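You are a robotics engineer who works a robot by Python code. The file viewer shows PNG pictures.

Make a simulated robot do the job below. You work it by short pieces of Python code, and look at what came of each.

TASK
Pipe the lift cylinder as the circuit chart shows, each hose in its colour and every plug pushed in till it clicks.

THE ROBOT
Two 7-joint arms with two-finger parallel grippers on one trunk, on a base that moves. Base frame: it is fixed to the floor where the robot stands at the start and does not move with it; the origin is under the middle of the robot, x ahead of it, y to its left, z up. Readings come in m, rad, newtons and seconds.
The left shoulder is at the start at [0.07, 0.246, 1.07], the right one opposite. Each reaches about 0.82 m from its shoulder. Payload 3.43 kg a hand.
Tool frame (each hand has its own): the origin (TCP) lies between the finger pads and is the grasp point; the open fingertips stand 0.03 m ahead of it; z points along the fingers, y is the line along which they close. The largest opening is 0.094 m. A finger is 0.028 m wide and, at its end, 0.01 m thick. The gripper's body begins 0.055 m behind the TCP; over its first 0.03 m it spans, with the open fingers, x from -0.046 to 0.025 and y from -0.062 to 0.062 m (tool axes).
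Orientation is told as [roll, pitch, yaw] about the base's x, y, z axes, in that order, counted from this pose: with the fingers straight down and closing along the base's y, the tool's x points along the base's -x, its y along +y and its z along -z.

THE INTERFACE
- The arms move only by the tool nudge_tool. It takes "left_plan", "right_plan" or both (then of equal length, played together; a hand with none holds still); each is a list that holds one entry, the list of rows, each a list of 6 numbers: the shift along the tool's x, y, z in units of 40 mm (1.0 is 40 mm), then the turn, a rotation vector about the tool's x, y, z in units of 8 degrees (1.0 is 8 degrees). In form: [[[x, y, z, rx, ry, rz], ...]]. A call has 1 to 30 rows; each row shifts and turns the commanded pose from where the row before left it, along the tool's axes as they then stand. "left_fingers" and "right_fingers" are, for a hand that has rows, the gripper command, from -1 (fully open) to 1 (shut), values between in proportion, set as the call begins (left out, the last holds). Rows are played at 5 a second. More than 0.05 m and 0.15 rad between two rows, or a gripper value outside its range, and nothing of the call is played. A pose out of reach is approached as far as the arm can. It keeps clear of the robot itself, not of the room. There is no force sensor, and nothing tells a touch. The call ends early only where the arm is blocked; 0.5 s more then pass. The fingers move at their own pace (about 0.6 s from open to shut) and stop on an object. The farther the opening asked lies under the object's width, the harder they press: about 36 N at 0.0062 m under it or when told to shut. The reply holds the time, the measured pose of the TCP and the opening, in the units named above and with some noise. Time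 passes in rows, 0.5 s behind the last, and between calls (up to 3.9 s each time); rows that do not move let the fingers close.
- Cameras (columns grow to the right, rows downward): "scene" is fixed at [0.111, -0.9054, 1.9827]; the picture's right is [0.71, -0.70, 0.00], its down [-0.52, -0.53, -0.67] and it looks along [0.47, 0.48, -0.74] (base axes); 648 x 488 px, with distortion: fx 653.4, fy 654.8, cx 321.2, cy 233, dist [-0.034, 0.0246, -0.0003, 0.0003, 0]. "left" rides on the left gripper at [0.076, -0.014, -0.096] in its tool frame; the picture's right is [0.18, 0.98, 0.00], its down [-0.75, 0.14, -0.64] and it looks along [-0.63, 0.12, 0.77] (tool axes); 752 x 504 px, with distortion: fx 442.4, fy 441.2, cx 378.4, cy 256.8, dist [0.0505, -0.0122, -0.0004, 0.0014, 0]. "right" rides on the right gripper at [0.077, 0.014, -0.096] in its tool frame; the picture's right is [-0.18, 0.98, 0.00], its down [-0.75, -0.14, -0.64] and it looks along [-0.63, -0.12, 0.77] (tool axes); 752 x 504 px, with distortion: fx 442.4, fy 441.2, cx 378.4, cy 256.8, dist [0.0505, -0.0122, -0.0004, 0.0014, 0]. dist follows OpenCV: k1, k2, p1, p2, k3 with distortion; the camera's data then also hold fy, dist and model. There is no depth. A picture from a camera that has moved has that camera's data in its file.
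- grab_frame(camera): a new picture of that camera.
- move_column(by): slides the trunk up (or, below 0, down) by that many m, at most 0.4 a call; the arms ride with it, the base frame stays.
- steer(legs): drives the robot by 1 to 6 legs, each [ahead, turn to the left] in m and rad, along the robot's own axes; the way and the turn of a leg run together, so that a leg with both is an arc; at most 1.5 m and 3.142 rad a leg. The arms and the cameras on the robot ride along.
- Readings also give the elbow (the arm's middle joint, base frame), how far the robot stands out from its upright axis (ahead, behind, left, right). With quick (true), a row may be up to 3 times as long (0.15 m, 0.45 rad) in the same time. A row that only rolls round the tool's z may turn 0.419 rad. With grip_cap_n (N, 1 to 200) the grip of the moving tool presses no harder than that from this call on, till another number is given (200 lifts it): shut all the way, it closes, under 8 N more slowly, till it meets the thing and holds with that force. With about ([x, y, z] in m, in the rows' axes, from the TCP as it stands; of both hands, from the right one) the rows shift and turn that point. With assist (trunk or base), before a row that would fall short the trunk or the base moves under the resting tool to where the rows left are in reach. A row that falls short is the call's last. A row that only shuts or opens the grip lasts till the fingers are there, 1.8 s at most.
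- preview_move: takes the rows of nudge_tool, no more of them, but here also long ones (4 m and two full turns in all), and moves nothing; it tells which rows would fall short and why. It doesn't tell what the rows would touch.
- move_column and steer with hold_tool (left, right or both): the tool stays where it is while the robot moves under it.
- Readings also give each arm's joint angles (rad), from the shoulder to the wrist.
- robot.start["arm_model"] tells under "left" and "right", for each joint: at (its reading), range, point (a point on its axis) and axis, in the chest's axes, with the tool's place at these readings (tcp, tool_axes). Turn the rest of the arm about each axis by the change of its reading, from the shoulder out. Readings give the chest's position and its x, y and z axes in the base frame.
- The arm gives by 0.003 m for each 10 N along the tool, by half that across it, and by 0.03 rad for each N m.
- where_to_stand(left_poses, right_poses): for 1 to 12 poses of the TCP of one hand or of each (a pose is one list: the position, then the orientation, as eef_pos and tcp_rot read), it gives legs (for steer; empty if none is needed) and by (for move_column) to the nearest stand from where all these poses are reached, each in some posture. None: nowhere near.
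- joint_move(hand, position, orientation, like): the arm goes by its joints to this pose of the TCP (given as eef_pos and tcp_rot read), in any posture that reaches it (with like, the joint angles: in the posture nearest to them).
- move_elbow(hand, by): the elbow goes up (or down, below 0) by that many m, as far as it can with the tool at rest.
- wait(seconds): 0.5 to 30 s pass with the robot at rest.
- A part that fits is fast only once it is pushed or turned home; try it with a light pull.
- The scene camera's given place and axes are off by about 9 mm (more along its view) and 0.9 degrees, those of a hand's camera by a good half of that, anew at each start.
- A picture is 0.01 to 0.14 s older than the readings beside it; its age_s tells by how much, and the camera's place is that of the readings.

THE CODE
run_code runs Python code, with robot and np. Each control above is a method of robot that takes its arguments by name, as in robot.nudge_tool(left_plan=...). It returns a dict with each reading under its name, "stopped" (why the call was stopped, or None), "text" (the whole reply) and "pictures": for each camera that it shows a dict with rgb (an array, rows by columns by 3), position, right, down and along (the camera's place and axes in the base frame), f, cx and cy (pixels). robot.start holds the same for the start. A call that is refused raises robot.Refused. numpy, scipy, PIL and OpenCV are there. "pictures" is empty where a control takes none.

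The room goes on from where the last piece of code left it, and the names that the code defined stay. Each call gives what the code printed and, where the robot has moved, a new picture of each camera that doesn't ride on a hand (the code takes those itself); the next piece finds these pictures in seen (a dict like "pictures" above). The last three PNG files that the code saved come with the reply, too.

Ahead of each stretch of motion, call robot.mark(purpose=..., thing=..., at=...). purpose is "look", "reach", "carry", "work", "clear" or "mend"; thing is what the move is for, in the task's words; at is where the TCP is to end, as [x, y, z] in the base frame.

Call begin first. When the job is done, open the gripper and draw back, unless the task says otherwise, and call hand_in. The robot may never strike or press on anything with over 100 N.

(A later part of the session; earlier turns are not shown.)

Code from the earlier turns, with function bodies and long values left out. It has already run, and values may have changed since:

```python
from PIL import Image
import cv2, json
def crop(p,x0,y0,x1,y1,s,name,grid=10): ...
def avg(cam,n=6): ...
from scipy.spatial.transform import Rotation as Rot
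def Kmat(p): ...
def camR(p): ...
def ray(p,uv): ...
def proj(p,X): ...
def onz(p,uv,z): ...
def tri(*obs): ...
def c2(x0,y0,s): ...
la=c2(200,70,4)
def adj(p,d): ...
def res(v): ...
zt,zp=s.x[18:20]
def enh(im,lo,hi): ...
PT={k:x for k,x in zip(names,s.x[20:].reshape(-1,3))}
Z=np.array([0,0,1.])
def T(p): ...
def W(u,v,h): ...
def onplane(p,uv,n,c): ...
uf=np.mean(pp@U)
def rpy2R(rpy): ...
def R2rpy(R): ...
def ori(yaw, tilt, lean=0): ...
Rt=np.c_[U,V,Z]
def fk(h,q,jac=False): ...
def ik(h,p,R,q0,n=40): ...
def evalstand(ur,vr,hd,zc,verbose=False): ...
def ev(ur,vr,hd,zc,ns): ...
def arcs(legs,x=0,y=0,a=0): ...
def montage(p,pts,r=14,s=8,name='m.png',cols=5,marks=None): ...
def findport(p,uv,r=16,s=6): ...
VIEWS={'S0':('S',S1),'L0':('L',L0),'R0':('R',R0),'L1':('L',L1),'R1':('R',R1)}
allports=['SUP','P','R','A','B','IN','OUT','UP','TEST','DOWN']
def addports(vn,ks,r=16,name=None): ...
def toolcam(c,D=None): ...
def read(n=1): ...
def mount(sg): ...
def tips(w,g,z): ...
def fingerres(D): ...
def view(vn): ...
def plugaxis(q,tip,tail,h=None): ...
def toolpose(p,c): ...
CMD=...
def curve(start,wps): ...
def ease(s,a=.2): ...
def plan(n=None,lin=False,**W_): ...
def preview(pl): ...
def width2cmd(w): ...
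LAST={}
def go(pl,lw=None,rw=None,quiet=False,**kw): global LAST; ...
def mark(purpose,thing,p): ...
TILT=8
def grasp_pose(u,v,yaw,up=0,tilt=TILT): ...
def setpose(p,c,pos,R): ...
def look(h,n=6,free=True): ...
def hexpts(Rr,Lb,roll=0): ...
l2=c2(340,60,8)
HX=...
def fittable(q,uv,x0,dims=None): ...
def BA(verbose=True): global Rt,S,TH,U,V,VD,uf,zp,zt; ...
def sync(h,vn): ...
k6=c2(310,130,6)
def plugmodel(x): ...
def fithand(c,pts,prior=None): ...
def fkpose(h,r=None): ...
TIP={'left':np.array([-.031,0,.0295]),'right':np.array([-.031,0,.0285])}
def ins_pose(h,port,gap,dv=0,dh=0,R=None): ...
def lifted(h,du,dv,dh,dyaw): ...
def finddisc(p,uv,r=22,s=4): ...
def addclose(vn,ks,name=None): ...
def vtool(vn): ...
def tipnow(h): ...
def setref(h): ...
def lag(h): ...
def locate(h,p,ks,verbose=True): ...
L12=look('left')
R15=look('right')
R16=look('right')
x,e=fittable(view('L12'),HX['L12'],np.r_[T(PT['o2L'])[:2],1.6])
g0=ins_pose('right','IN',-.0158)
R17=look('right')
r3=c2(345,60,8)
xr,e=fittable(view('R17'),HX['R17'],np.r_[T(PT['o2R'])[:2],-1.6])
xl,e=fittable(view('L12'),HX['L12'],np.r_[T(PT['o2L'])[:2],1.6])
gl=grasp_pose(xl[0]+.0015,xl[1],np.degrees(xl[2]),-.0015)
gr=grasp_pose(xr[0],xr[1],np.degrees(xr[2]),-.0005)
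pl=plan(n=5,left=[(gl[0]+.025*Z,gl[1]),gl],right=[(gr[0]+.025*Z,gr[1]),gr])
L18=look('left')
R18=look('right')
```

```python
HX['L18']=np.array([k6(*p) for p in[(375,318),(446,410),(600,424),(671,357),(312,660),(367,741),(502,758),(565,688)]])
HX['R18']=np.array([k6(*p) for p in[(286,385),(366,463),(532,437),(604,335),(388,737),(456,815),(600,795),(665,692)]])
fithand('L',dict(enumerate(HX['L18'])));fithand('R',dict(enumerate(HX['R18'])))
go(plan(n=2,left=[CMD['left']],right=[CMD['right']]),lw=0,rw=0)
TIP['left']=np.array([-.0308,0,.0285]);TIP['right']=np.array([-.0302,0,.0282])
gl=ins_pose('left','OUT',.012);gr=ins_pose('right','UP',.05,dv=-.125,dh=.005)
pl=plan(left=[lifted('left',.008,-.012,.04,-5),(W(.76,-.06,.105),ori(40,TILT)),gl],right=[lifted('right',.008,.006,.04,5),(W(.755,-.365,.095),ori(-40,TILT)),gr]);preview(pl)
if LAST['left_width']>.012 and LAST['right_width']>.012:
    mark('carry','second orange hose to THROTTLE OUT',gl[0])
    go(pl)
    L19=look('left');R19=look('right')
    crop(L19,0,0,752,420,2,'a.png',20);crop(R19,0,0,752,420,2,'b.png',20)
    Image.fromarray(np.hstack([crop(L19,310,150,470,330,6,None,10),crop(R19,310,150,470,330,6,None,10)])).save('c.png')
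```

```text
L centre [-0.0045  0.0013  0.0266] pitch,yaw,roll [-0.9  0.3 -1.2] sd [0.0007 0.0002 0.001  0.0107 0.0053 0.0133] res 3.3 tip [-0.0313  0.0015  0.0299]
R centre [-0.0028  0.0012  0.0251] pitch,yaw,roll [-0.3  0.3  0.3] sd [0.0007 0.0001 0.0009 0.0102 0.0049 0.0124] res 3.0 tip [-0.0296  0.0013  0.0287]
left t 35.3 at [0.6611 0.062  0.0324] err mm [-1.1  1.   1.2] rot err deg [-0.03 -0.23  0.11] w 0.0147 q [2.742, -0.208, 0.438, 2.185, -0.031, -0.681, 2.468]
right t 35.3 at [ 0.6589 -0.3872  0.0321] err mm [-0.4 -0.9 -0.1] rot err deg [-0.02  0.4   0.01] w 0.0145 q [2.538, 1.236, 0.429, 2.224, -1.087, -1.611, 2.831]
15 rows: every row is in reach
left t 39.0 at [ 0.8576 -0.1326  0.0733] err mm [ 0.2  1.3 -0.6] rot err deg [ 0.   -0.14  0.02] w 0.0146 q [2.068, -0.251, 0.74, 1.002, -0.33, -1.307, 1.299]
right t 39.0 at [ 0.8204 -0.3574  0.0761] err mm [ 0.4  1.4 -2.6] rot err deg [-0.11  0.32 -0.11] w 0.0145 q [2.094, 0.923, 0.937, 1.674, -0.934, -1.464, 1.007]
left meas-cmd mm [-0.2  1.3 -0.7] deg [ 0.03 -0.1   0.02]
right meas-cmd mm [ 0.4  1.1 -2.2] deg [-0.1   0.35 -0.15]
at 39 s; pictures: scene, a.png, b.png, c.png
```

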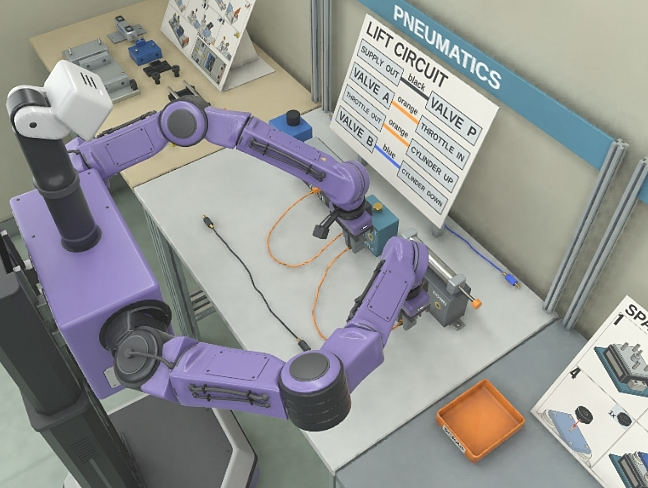

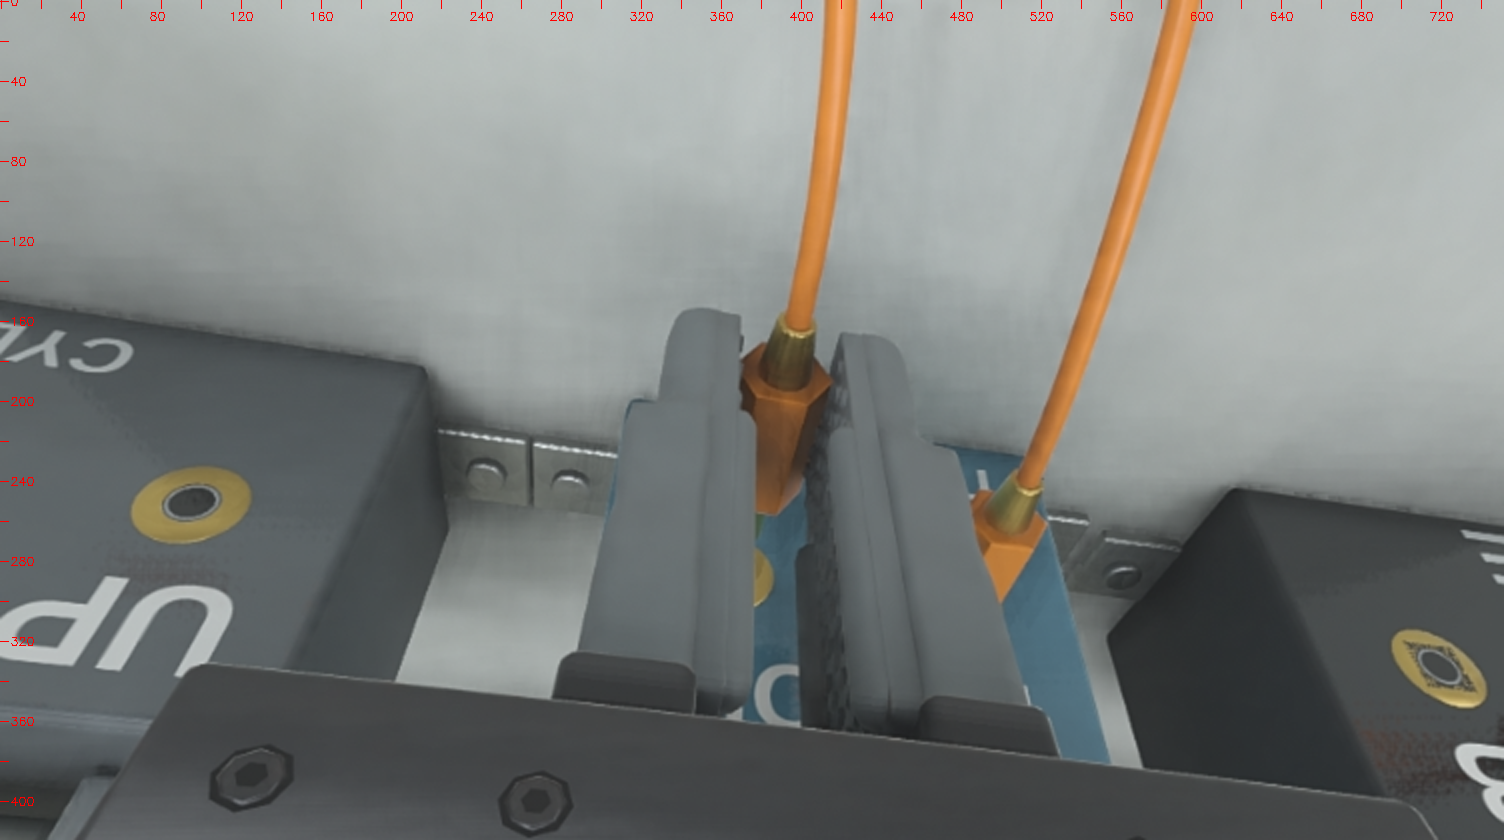

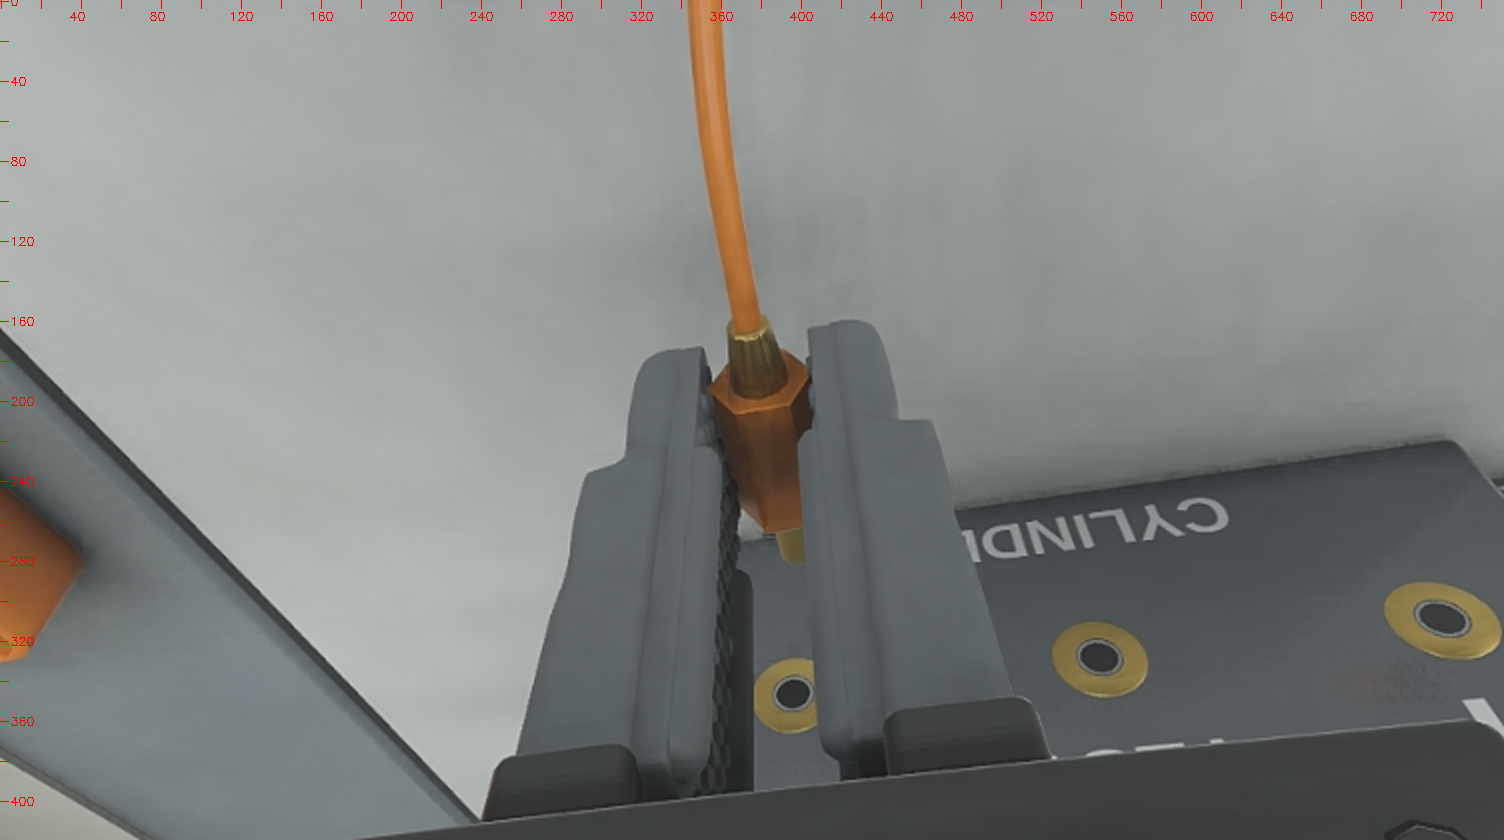

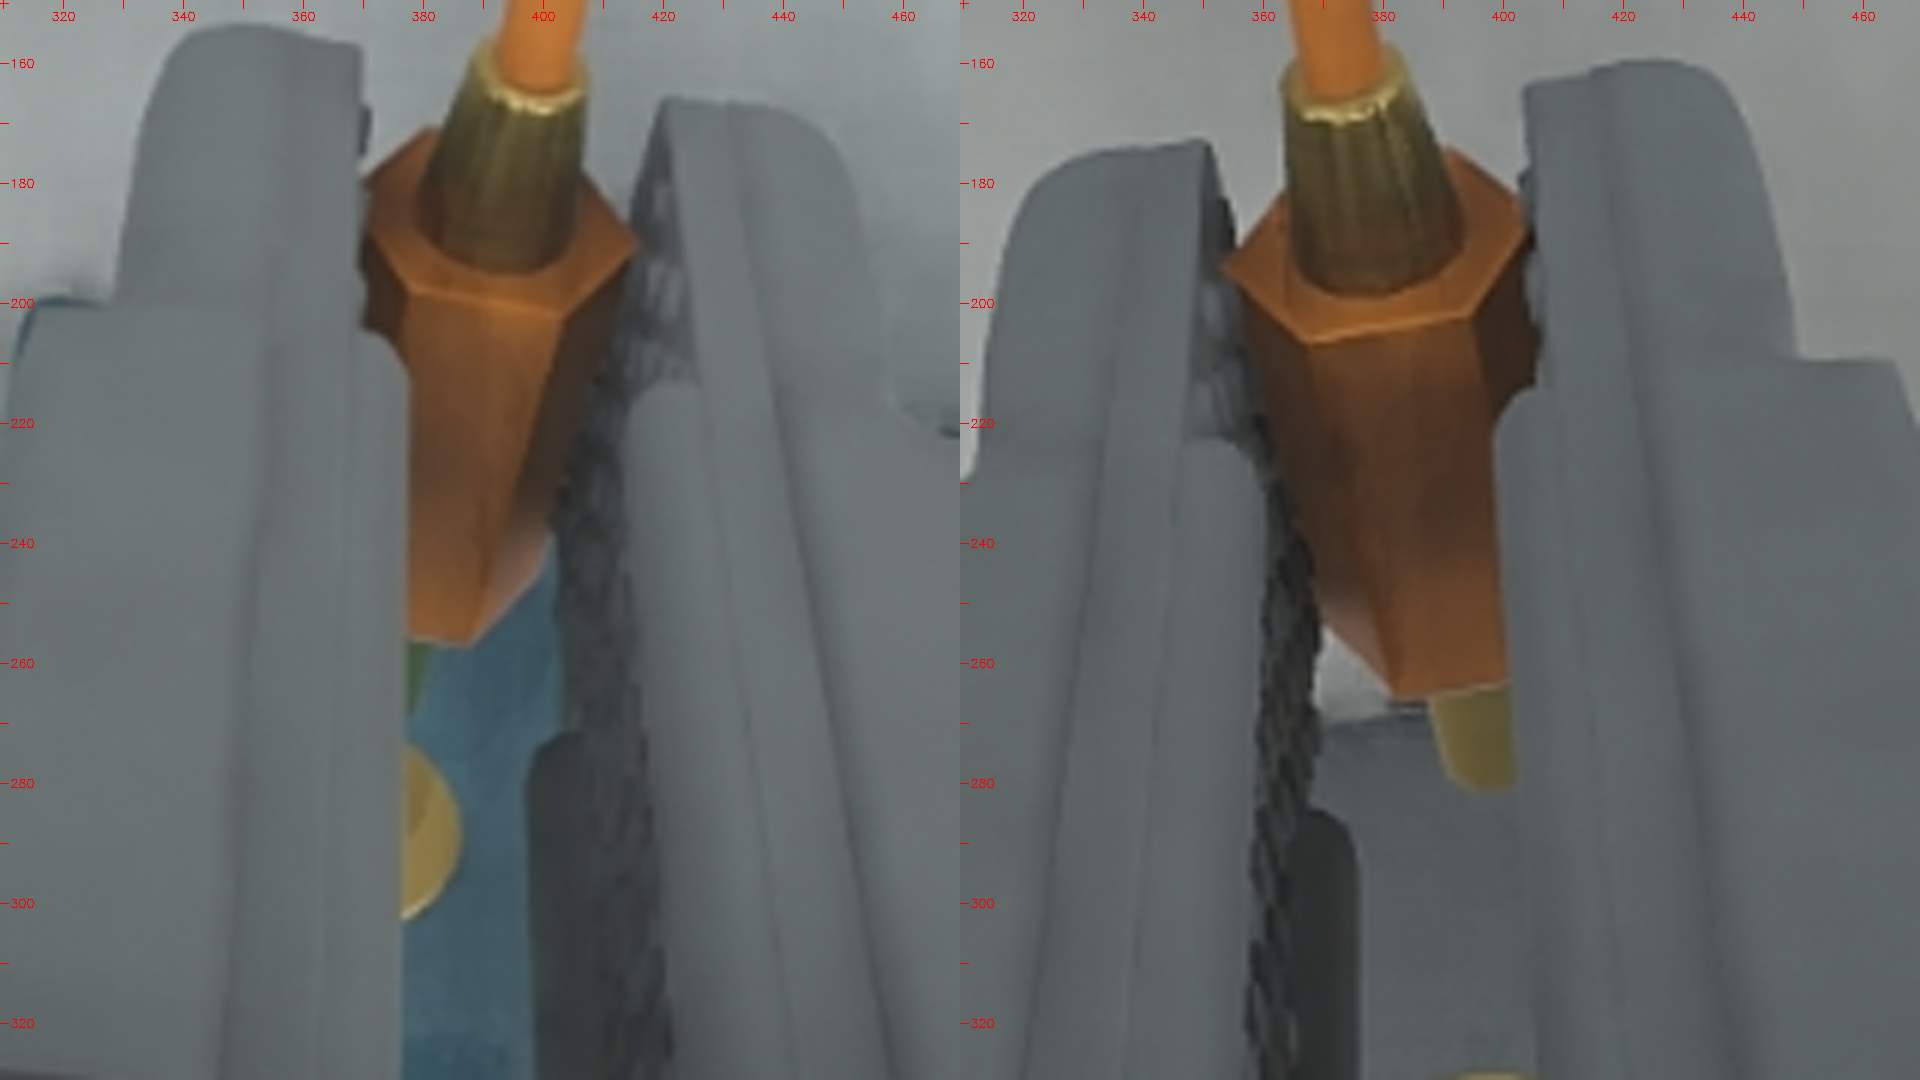

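```python
TIP['left']=np.array([-.0306,0,.0285]);TIP['right']=np.array([-.0291,0,.0277])
def finddisc(p,uv,r=22,s=4):
    im=cv2.copyMakeBorder(p['rgb'],60,60,60,60,cv2.BORDER_REPLICATE)
    M=np.array([[s,0,(r-uv[0]-60)*s],[0,s,(r-uv[1]-60)*s]],float)
    g=cv2.warpAffine(im,M,(2*r*s,2*r*s),flags=cv2.INTER_CUBIC).astype(float).mean(2);c=r*s
    lo=np.median(g[c-2*s:c+2*s,c-2*s:c+2*s])
    for thr in(22,14,9):
        m=(g<lo+thr).astype(np.uint8);m=cv2.morphologyEx(m,cv2.MORPH_OPEN,cv2.getStructuringElement(cv2.MORPH_ELLIPSE,(4*s+1,4*s+1)))
        n,lab,st,ce=cv2.connectedComponentsWithStats(m);i=lab[c,c]
        if i>0 and (9*s)**2<st[i,4]<(26*s)**2:return np.array(uv)-r+ce[i]/s
    return None
VIEWS['L19']=('L',L19);VIEWS['R19']=('R',R19)
Image.fromarray(np.vstack([addclose('L19',['UP','B']),addclose('R19',['DOWN','TEST','UP'])])).save('a.png')
BA(False)
tp,tR=locate('left',L19,['UP','B']);print(T(PT['OUT']),np.degrees(Rot.from_matrix(tR@ori(0,TILT).T).as_rotvec()@Rt))
print('fk',T(fkpose('left')[0]),'cam',T(tp),'cmd',T(CMD['left'][0]))
for k in allports:print(k,T(PT[k]),end='; ')
```

```text
L19 UP [ 95.5 250.7] [-0.2 -2.4]
L19 B [719.3 332.8] [-0.2 -2.5]
R19 DOWN [396.2 346.5] [-1.7 -0.3]
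R19 TEST [549.2 328.3] [-1.  -0.7]
R19 UP [720.7 308.8] [-0.3 -1. ]
cost 22.1 zt,zp,uf [0.8201 0.87   0.9039] -9.79 sd [0.0008 0.0006 0.0015 0.0005]
S [ 0.0014  0.0047 -0.0123 -0.0141 -0.0037  0.001 ] sd [0.0042 0.0045 0.0032 0.0029 0.0027 0.0024]
L [-0.0016 -0.002  -0.0029 -0.0027 -0.0103  0.0027] sd [0.0004 0.0004 0.0006 0.0021 0.0019 0.0014]
R [-0.0032 -0.0031  0.0046  0.0147  0.007   0.0011] sd [0.0004 0.0004 0.0006 0.0019 0.0017 0.0013]
finger res [-0.2 -0.2  0.2 -0.2 -1.1  0.6  0.7  0.1 -1.3  0.5  0.2  0.2 -0.7 -0.2  0.9 -0.3 -0.2]
left seen ['UP', 'B'] tip [ 0.892 -0.132  0.05 ] depth mm -11.9 e mm [-0.   0.6  0. ]
[ 0.9039 -0.1336  0.0499] [ 0.0443 -0.1169  0.0389]
fk [ 0.8566 -0.1316  0.0751] cam [ 0.8577 -0.1321  0.0739] cmd [ 0.8575 -0.1335  0.0741]
SUP [0.9039 0.2651 0.0499]; P [0.9039 0.151  0.0499]; R [0.9039 0.1071 0.0499]; A [0.9039 0.063  0.0499]; B [0.9039 0.0193 0.0499]; IN [ 0.9039 -0.0857  0.0499]; OUT [ 0.9039 -0.1336  0.0499]; UP [ 0.9038 -0.2336  0.0499]; TEST [ 0.9039 -0.2997  0.0499]; DOWN [ 0.9039 -0.3657  0.0499];
at 39 s; pictures: a.png
```

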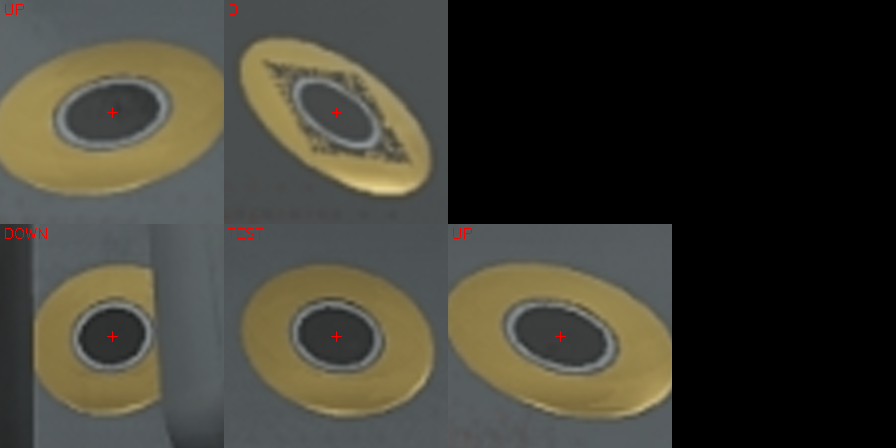

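```python
def seat(h,port,refs,thing,pose,push=.024):
    CMD[h]=pose;setref(h)
    mark('work',thing,ins_pose(h,port,-.0145)[0])
    go(plan(n=4,**{h:[ins_pose(h,port,.005),ins_pose(h,port,-.007)]}));lag(h)
    p=look(h);tp,tR=locate(h,p,refs);a=crop(p,310,150,470,330,5,None,10);d=T(tp+tR@TIP[h])[0]-uf
    if d>.0042:
        go(plan(n=4,**{h:[ins_pose(h,port,-push)]}));lag(h)
        p=look(h);tp,tR=locate(h,p,refs);a=np.hstack([a,crop(p,310,150,470,330,5,None,10)]);d=T(tp+tR@TIP[h])[0]-uf
    Image.fromarray(a).save('a.png');return d
def tug(h,port,refs,thing,d):
    mark('work','light pull on '+thing,ins_pose(h,port,-(d-.0038))[0])
    go(plan(n=3,**{h:[ins_pose(h,port,-(d-.0038))]}));lag(h)
    p=look(h);tp,tR=locate(h,p,refs);crop(p,310,150,470,330,5,'b.png',10);return T(tp+tR@TIP[h])[0]-uf
d=seat('left','OUT',['UP','B'],'orange plug into THROTTLE OUT',(tp,tR))
if d>.0135:d2=tug('left','OUT',['UP','B'],'plug in THROTTLE OUT',d)
```

```text
left t 40.2 at [ 0.8735 -0.1343  0.0746] err mm [-3.2 -0.7  0.7] rot err deg [ 0.   -0.14  0.16] w 0.0146 q [2.004, -0.281, 0.731, 0.867, -0.304, -1.374, 1.269]
left tip cmd [ 0.9109 -0.1336  0.0499] depth mm 7.0 fk lag mm [-1.9  0.1 -0. ]
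left meas-cmd mm [-2.7 -0.5  0.6] deg [-0.04 -0.05  0.14]
left seen ['UP', 'B'] tip [ 0.9097 -0.1346  0.0499] depth mm 5.8 e mm [-0.8  0.4  1.5]
left t 41.4 at [ 0.8842 -0.1341  0.0759] err mm [-9.4 -0.5  2. ] rot err deg [ 0.17  1.01 -0.1 ] w 0.0147 q [1.929, -0.314, 0.73, 0.714, -0.265, -1.468, 1.243]
left tip cmd [ 0.9279 -0.1336  0.0499] depth mm 24.0 fk lag mm [-6.6 -0.6 -0.7]
left meas-cmd mm [-9.2 -0.2  0.8] deg [ 0.19  1.05 -0.09]
left seen ['UP'] tip [ 0.9181 -0.1342  0.0502] depth mm 14.2 e mm [-0.3 -0.  -0.2]
left t 42.4 at [ 0.8841 -0.1333  0.0744] err mm [4.1 0.3 0.5] rot err deg [-0.06 -0.14 -0.02] w 0.0146 q [1.983, -0.291, 0.724, 0.815, -0.291, -1.391, 1.251]
left tip cmd [ 0.9143 -0.1336  0.0499] depth mm 10.4 fk lag mm [2.4 0.1 1.6]
left meas-cmd mm [3.  0.1 0.7] deg [-0.12 -0.09  0.04]
left seen ['UP'] tip [ 0.9174 -0.1338  0.0509] depth mm 13.5 e mm [-0.2  0.1 -0.1]
at 42 s; pictures: scene, a.png, b.png
```

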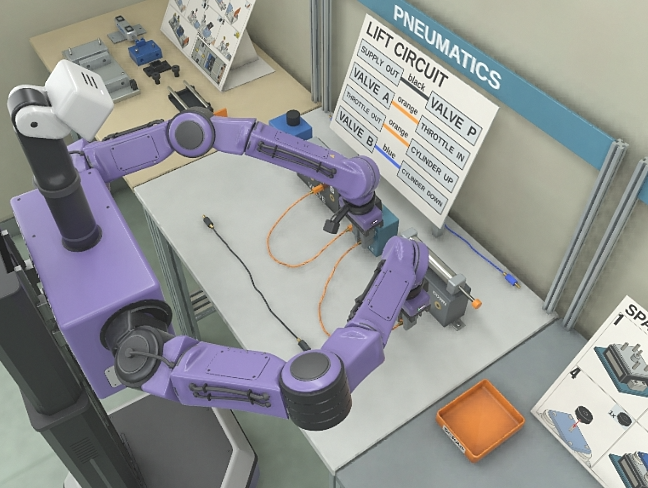

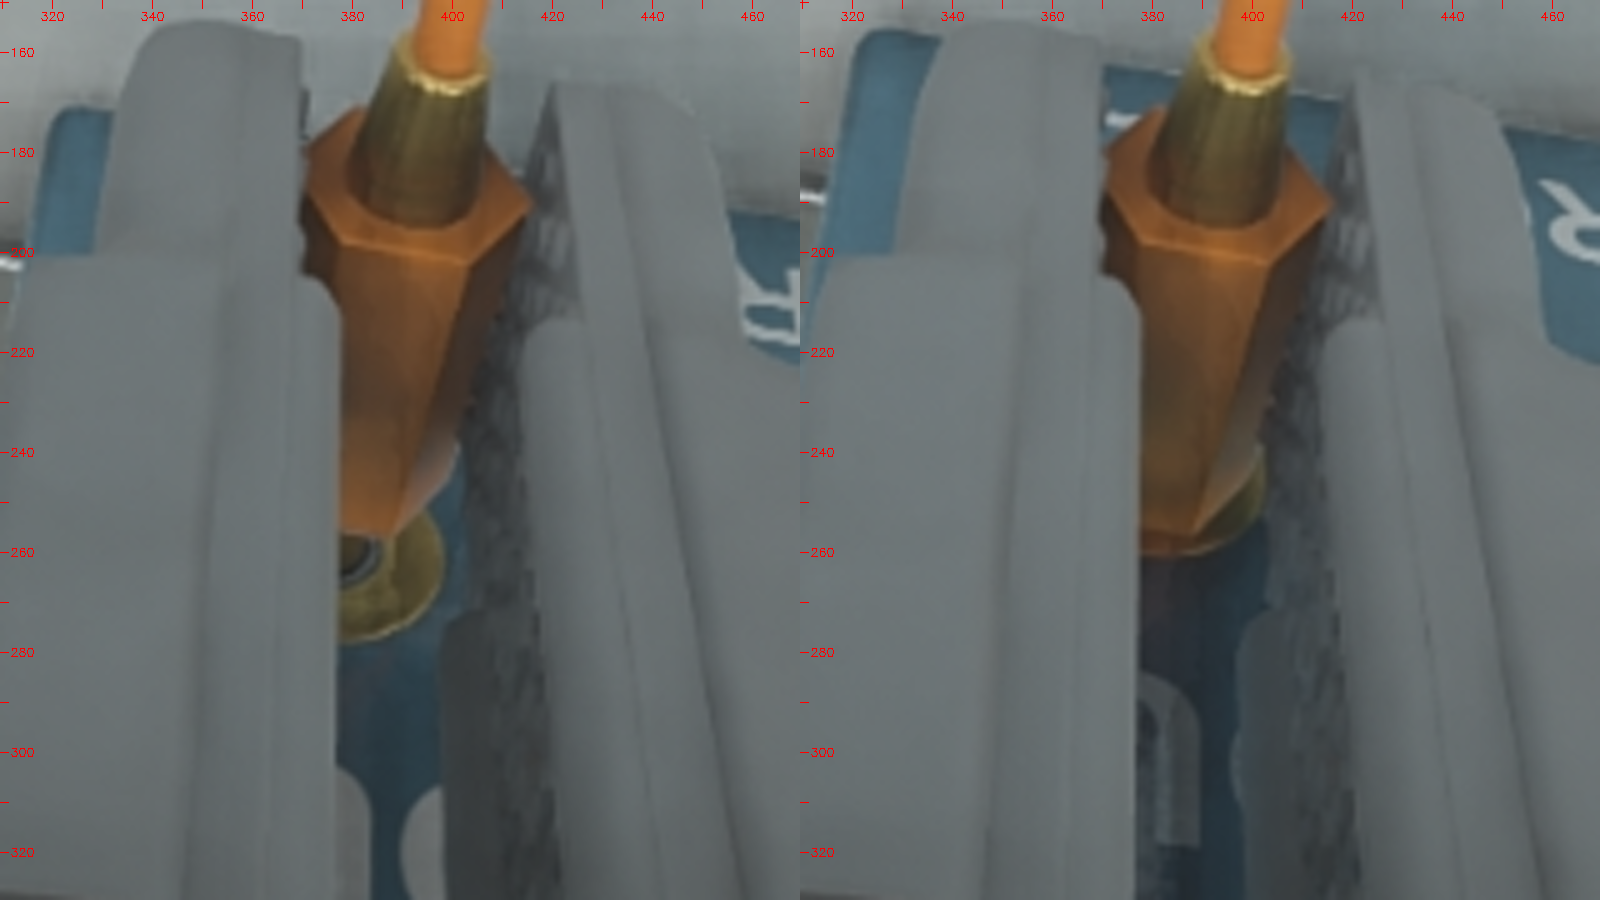

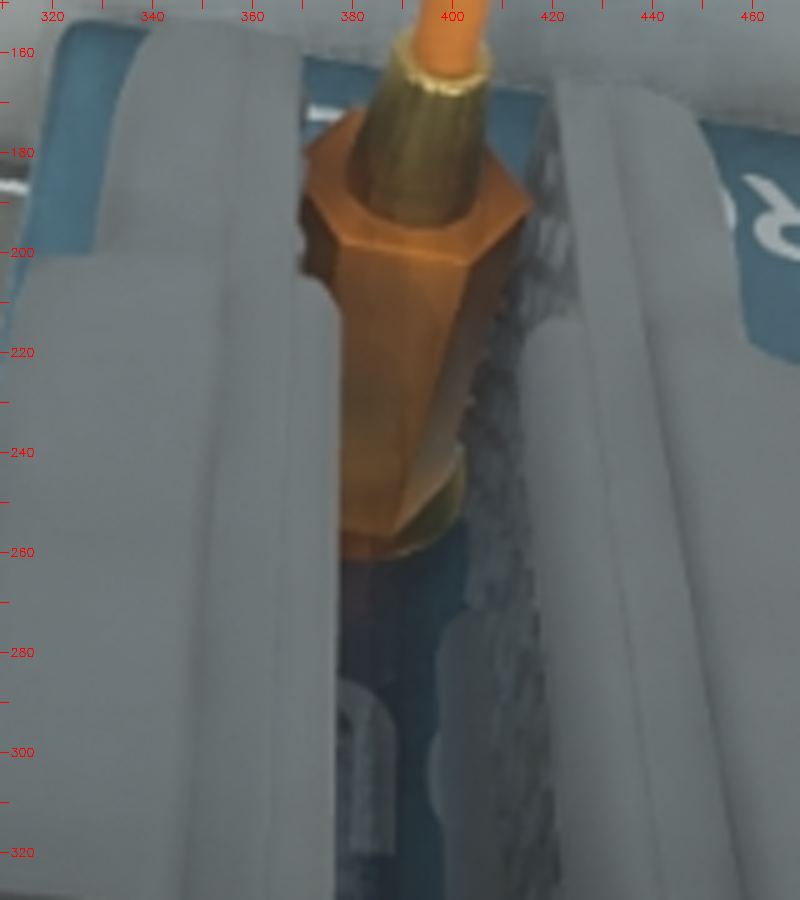

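```python
plugaxis(view('L0'),la(634,186),la(448,123));print(T(PT['kL']),T(PT['kR']))
g0=ins_pose('left','OUT',-.0138)
mark('clear','plug in THROTTLE OUT',g0[0])
go(plan(n=2,left=[g0]),lw=.032)
tpR,tRR=locate('right',R19,['DOWN','TEST','UP']);CMD['right']=((CMD['right'][0]+tpR)/2,CMD['right'][1])
gl=grasp_pose(*T(PT['kL'])[:2],92,.05);gr=ins_pose('right','UP',.010)
pl=plan(left=[lifted('left',-.008,0,.035,0),lifted('left',-.10,.11,.06,38),gl],right=[gr]);preview(pl)
mark('carry','second orange hose to CYLINDER UP',gr[0])
go(pl)
L20=look('left');R20=look('right')
crop(L20,340,60,470,200,8,'a.png',10);crop(R20,0,0,752,420,2,'b.png',20)
tp,tR=locate('right',R20,['TEST']);print(T(PT['UP']))
```

```text
tip [0.6339 0.1854 0.0069] tail [0.6346 0.1344 0.0069] len 0.051 yaw 90.8
[0.6343 0.1577 0.0069] [ 0.634  -0.2665  0.0069]
left t 43.3 at [ 0.8835 -0.1353  0.0749] err mm [ 0.  -1.6  1. ] rot err deg [-0.06 -0.14 -0.02] w 0.0324 q [1.97, -0.298, 0.723, 0.792, -0.288, -1.401, 1.248]
right seen ['DOWN', 'TEST', 'UP'] tip [ 0.8536 -0.3571  0.0529] depth mm -50.3 e mm [0.4 0.1 0.4]
20 rows: every row is in reach
left t 48.0 at [0.6334 0.1492 0.0848] err mm [-1.2 -0.5  2.1] rot err deg [-0.09 -0.06 -0.06] w 0.0324 q [2.967, 0.133, 0.298, 2.414, -0.267, -0.824, 2.545]
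right t 48.0 at [ 0.8621 -0.2335  0.0718] err mm [ 0.8  0.  -1.5] rot err deg [-0.11  0.32 -0.25] w 0.0145 q [1.995, 0.557, 1.005, 1.491, -0.866, -1.412, 1.154]
left meas-cmd mm [-1.2  0.   1.6] deg [-0.07 -0.05 -0.02]
right meas-cmd mm [ 0.4 -0.4 -1. ] deg [-0.08  0.37 -0.26]
right seen ['TEST'] tip [ 0.8945 -0.2336  0.0488] depth mm -9.3 e mm [0.6 0.2 0.1]
[ 0.9038 -0.2336  0.0499]
at 48 s; pictures: scene, a.png, b.png
```

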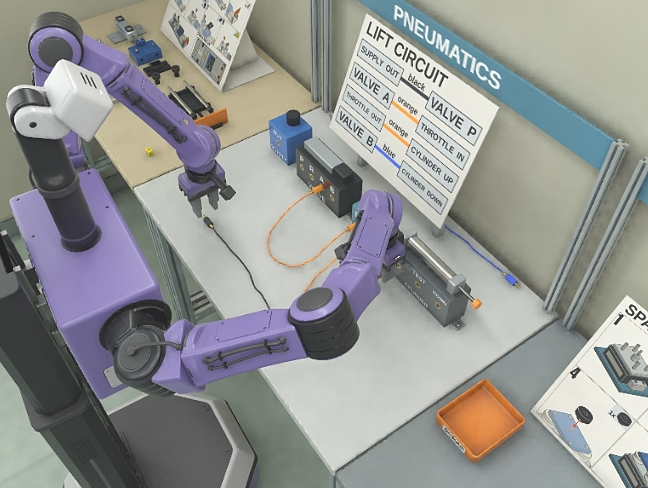

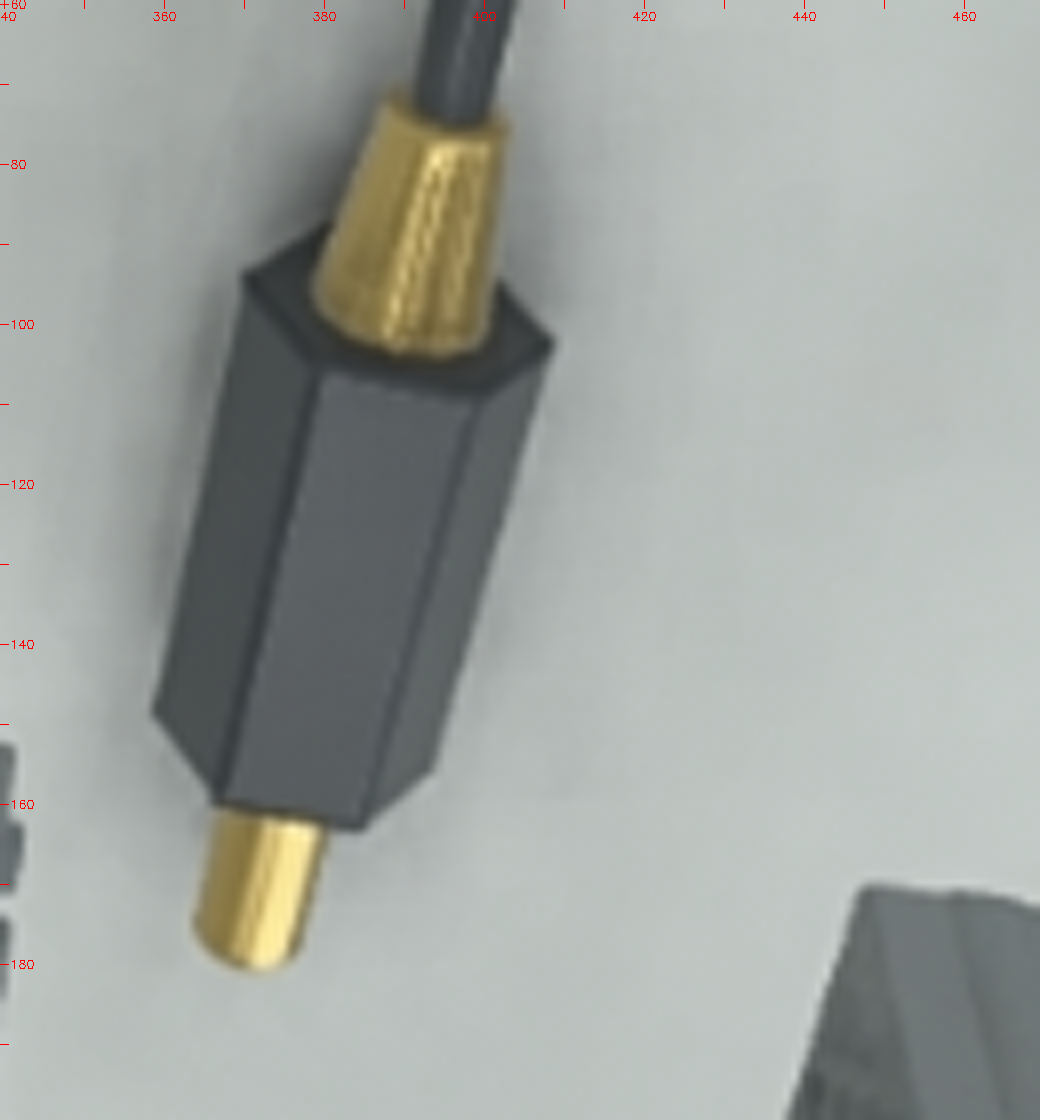

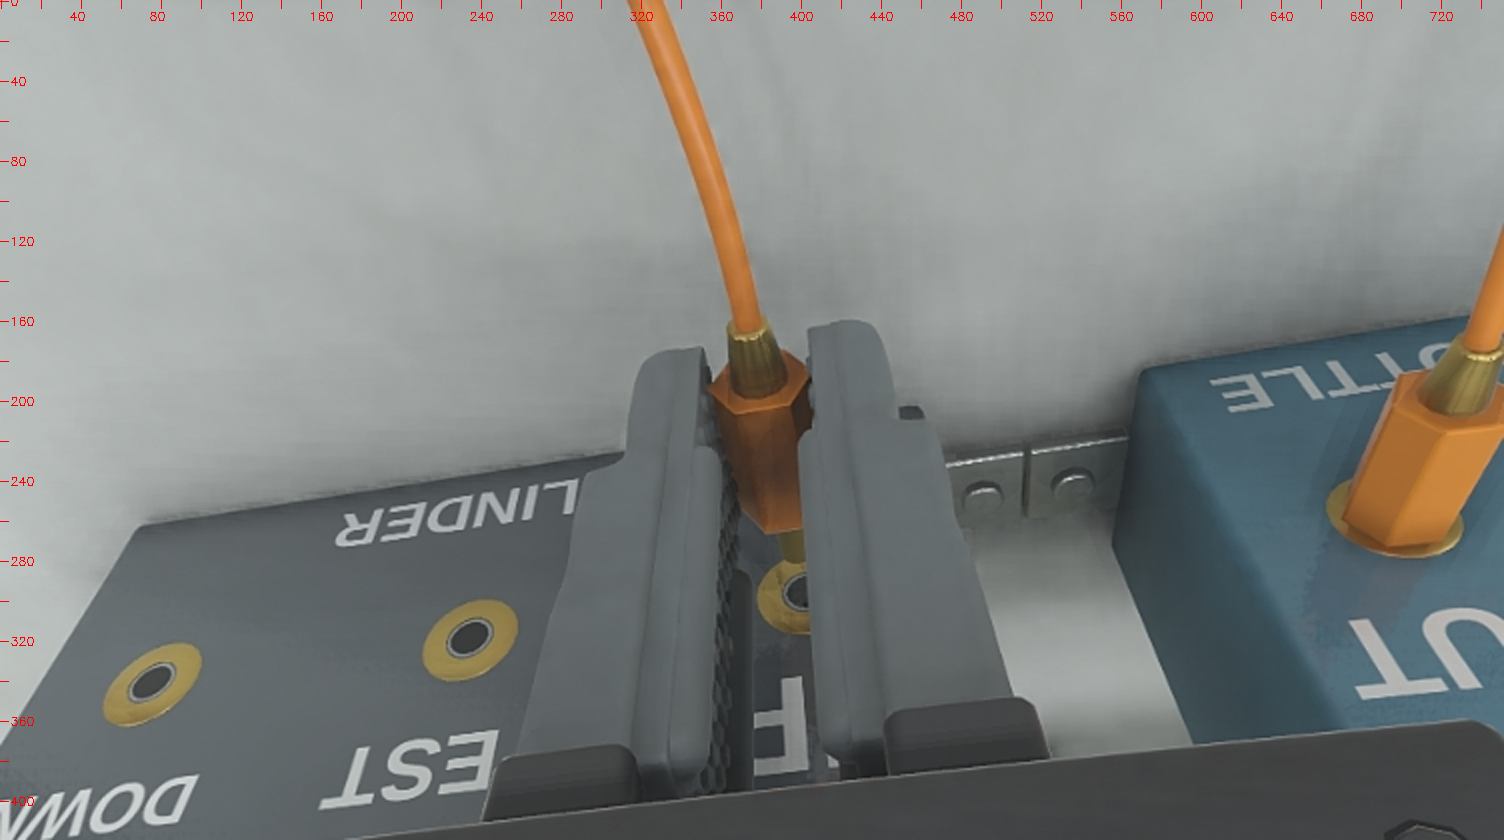

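```python
tp,tR=locate('right',R20,['TEST','DOWN'])
d=seat('right','UP',['TEST','DOWN'],'orange plug into CYLINDER UP',(tp,tR))
if d>.0135:d2=tug('right','UP',['TEST','DOWN'],'plug in CYLINDER UP',d)
```

```text
right seen ['TEST', 'DOWN'] tip [ 0.8946 -0.2336  0.0487] depth mm -9.3 e mm [0.5 0.2 0.2]
right t 49.3 at [ 0.8745 -0.2341  0.0742] err mm [-3.7 -0.6  0.9] rot err deg [ 0.11 -0.02  0.24] w 0.0145 q [1.974, 0.527, 1.012, 1.419, -0.848, -1.414, 1.108]
right tip cmd [ 0.9109 -0.2336  0.0499] depth mm 7.0 fk lag mm [-2.  -0.4 -0.4]
right meas-cmd mm [-3.3 -0.6  1.2] deg [ 0.12 -0.02  0.24]
right seen ['TEST', 'DOWN'] tip [ 0.9079 -0.2336  0.0508] depth mm 4.0 e mm [ 0.4 -0.   0.4]
at 49 s; pictures: scene, a.png
```

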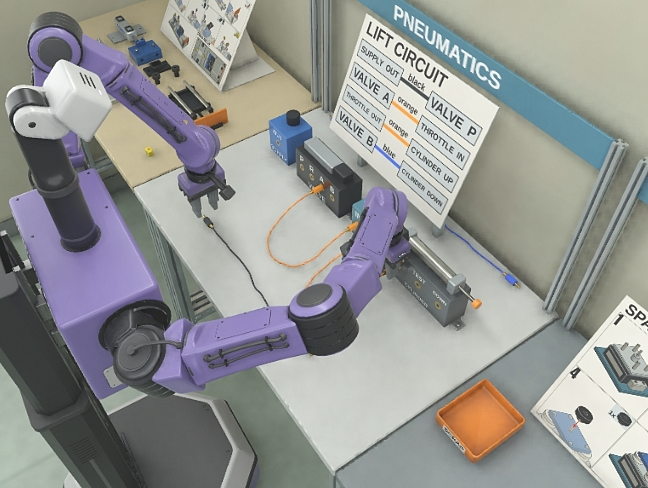

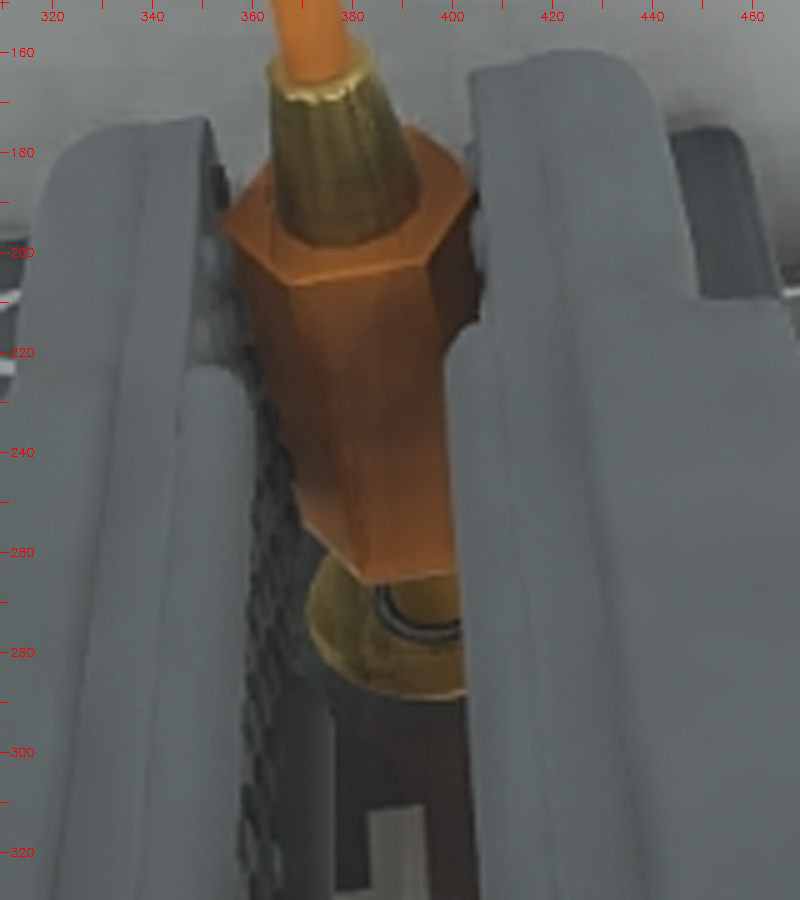

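```python
CMD['right']=(CMD['right'][0]+.0007*Z,CMD['right'][1]);setref('right')
go(plan(n=4,right=[ins_pose('right','UP',-.024)]));lag('right')
p=look('right');tp,tR=locate('right',p,['TEST','DOWN']);crop(p,310,150,470,330,5,'a.png',10);d=T(tp+tR@TIP['right'])[0]-uf
if d>.0132:d2=tug('right','UP',['TEST','DOWN'],'plug in CYLINDER UP',d+.001)
```

```text
right t 50.5 at [ 0.8852 -0.2342  0.0741] err mm [-10.   -0.6   0.8] rot err deg [-0.    0.9   0.16] w 0.0145 q [1.941, 0.485, 1.033, 1.325, -0.813, -1.454, 1.077]
right tip cmd [ 0.9279 -0.2336  0.0499] depth mm 24.0 fk lag mm [-3.8  0.9  1.5]
right meas-cmd mm [-10.2  -0.9   2. ] deg [0.02 0.89 0.19]
right seen ['TEST', 'DOWN'] tip [ 0.9174 -0.2335  0.0508] depth mm 13.6 e mm [ 0.8 -0.4  0.4]
right t 51.7 at [ 0.8853 -0.2352  0.0742] err mm [ 3.3 -1.6  0.9] rot err deg [ 0.11 -0.54  0.24] w 0.0145 q [1.969, 0.517, 1.021, 1.389, -0.85, -1.415, 1.098]
right tip cmd [ 0.9146 -0.2336  0.0499] depth mm 10.8 fk lag mm [ 4.3 -0.7  5.2]
right meas-cmd mm [ 2.9 -1.5  0.9] deg [ 0.12 -0.51  0.25]
right seen ['TEST', 'DOWN'] tip [ 0.9173 -0.2336  0.051 ] depth mm 13.4 e mm [ 1.2 -0.6 -0.4]
at 52 s; pictures: scene, a.png, b.png
```

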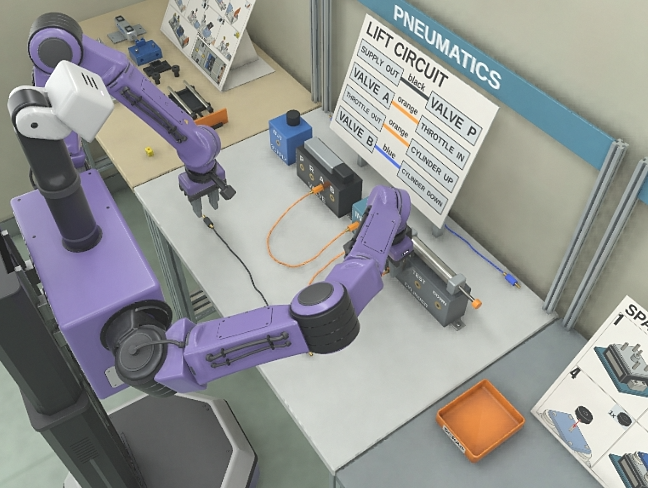

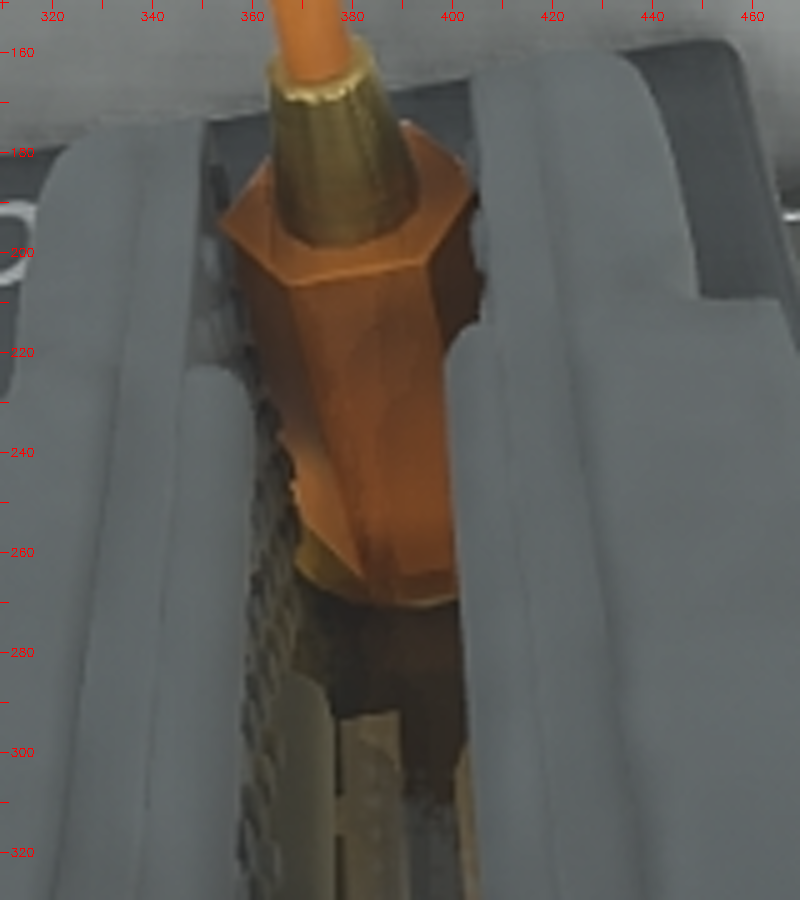

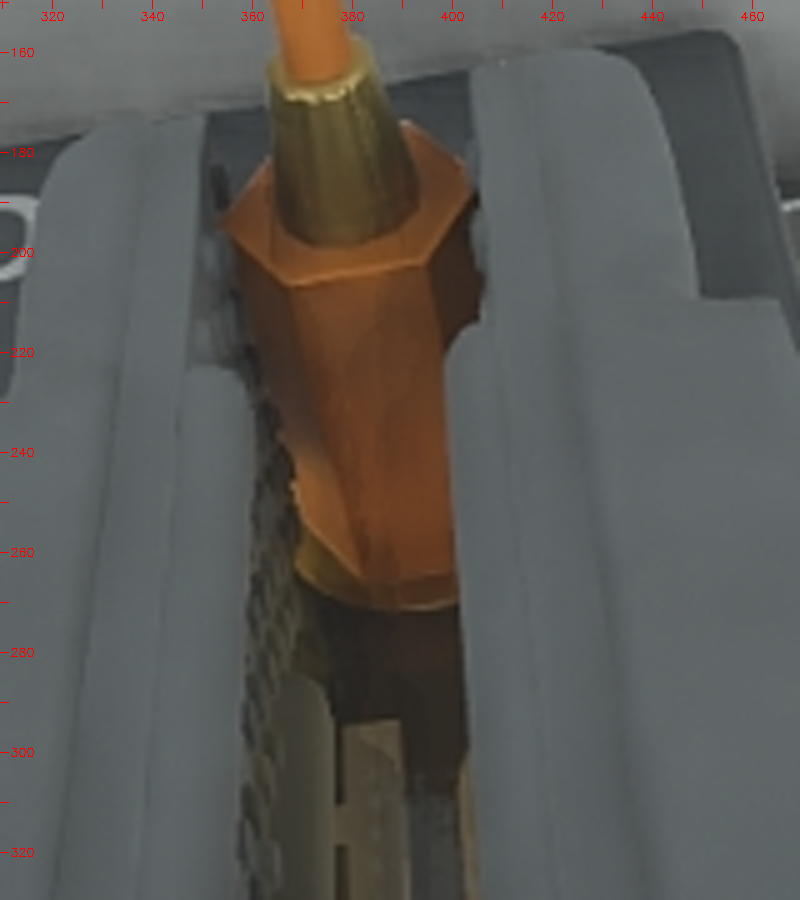

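```python
g0=ins_pose('right','UP',-.0138)
mark('clear','plug in CYLINDER UP',g0[0])
go(plan(n=2,right=[g0]),rw=.032)
gr=grasp_pose(*T(PT['kR'])[:2],-90,.05)
pl=plan(right=[lifted('right',-.008,0,.035,0),lifted('right',-.11,-.015,.05,-40),gr]);preview(pl)
pv=robot.preview_move(right_plan=[pl['right'][0]+plan(n=1,lin=True,right=[CMD['right']])['right'][0][:0]+[[float(x) for x in np.r_[gr[1].T@(-.052*Z)/.04,0,0,0]]]]);print(pv['text'])
if 'every row' in pv['text']:
    mark('reach','black hose plug',gr[0])
    go(pl)
    R21=look('right');crop(R21,0,0,752,420,2,'b.png',20);crop(R21,345,60,435,200,8,'c.png')
```

```text
right t 52.5 at [ 0.8856 -0.2347  0.0738] err mm [ 0.6 -1.2  0.5] rot err deg [-0.06  0.15  0.21] w 0.0324 q [1.962, 0.501, 1.021, 1.367, -0.831, -1.431, 1.091]
19 rows: every row is in reach
every row is in reach
right t 56.8 at [ 0.6334 -0.2592  0.082 ] err mm [-0.6 -0.8 -0.7] rot err deg [-0.31  0.11  0.19] w 0.0324 q [2.677, 0.663, 0.517, 2.351, -0.768, -1.267, 2.962]
right meas-cmd mm [-1.2 -0.2 -0.7] deg [-0.27  0.07  0.15]
at 57 s; pictures: scene, b.png, c.png
```

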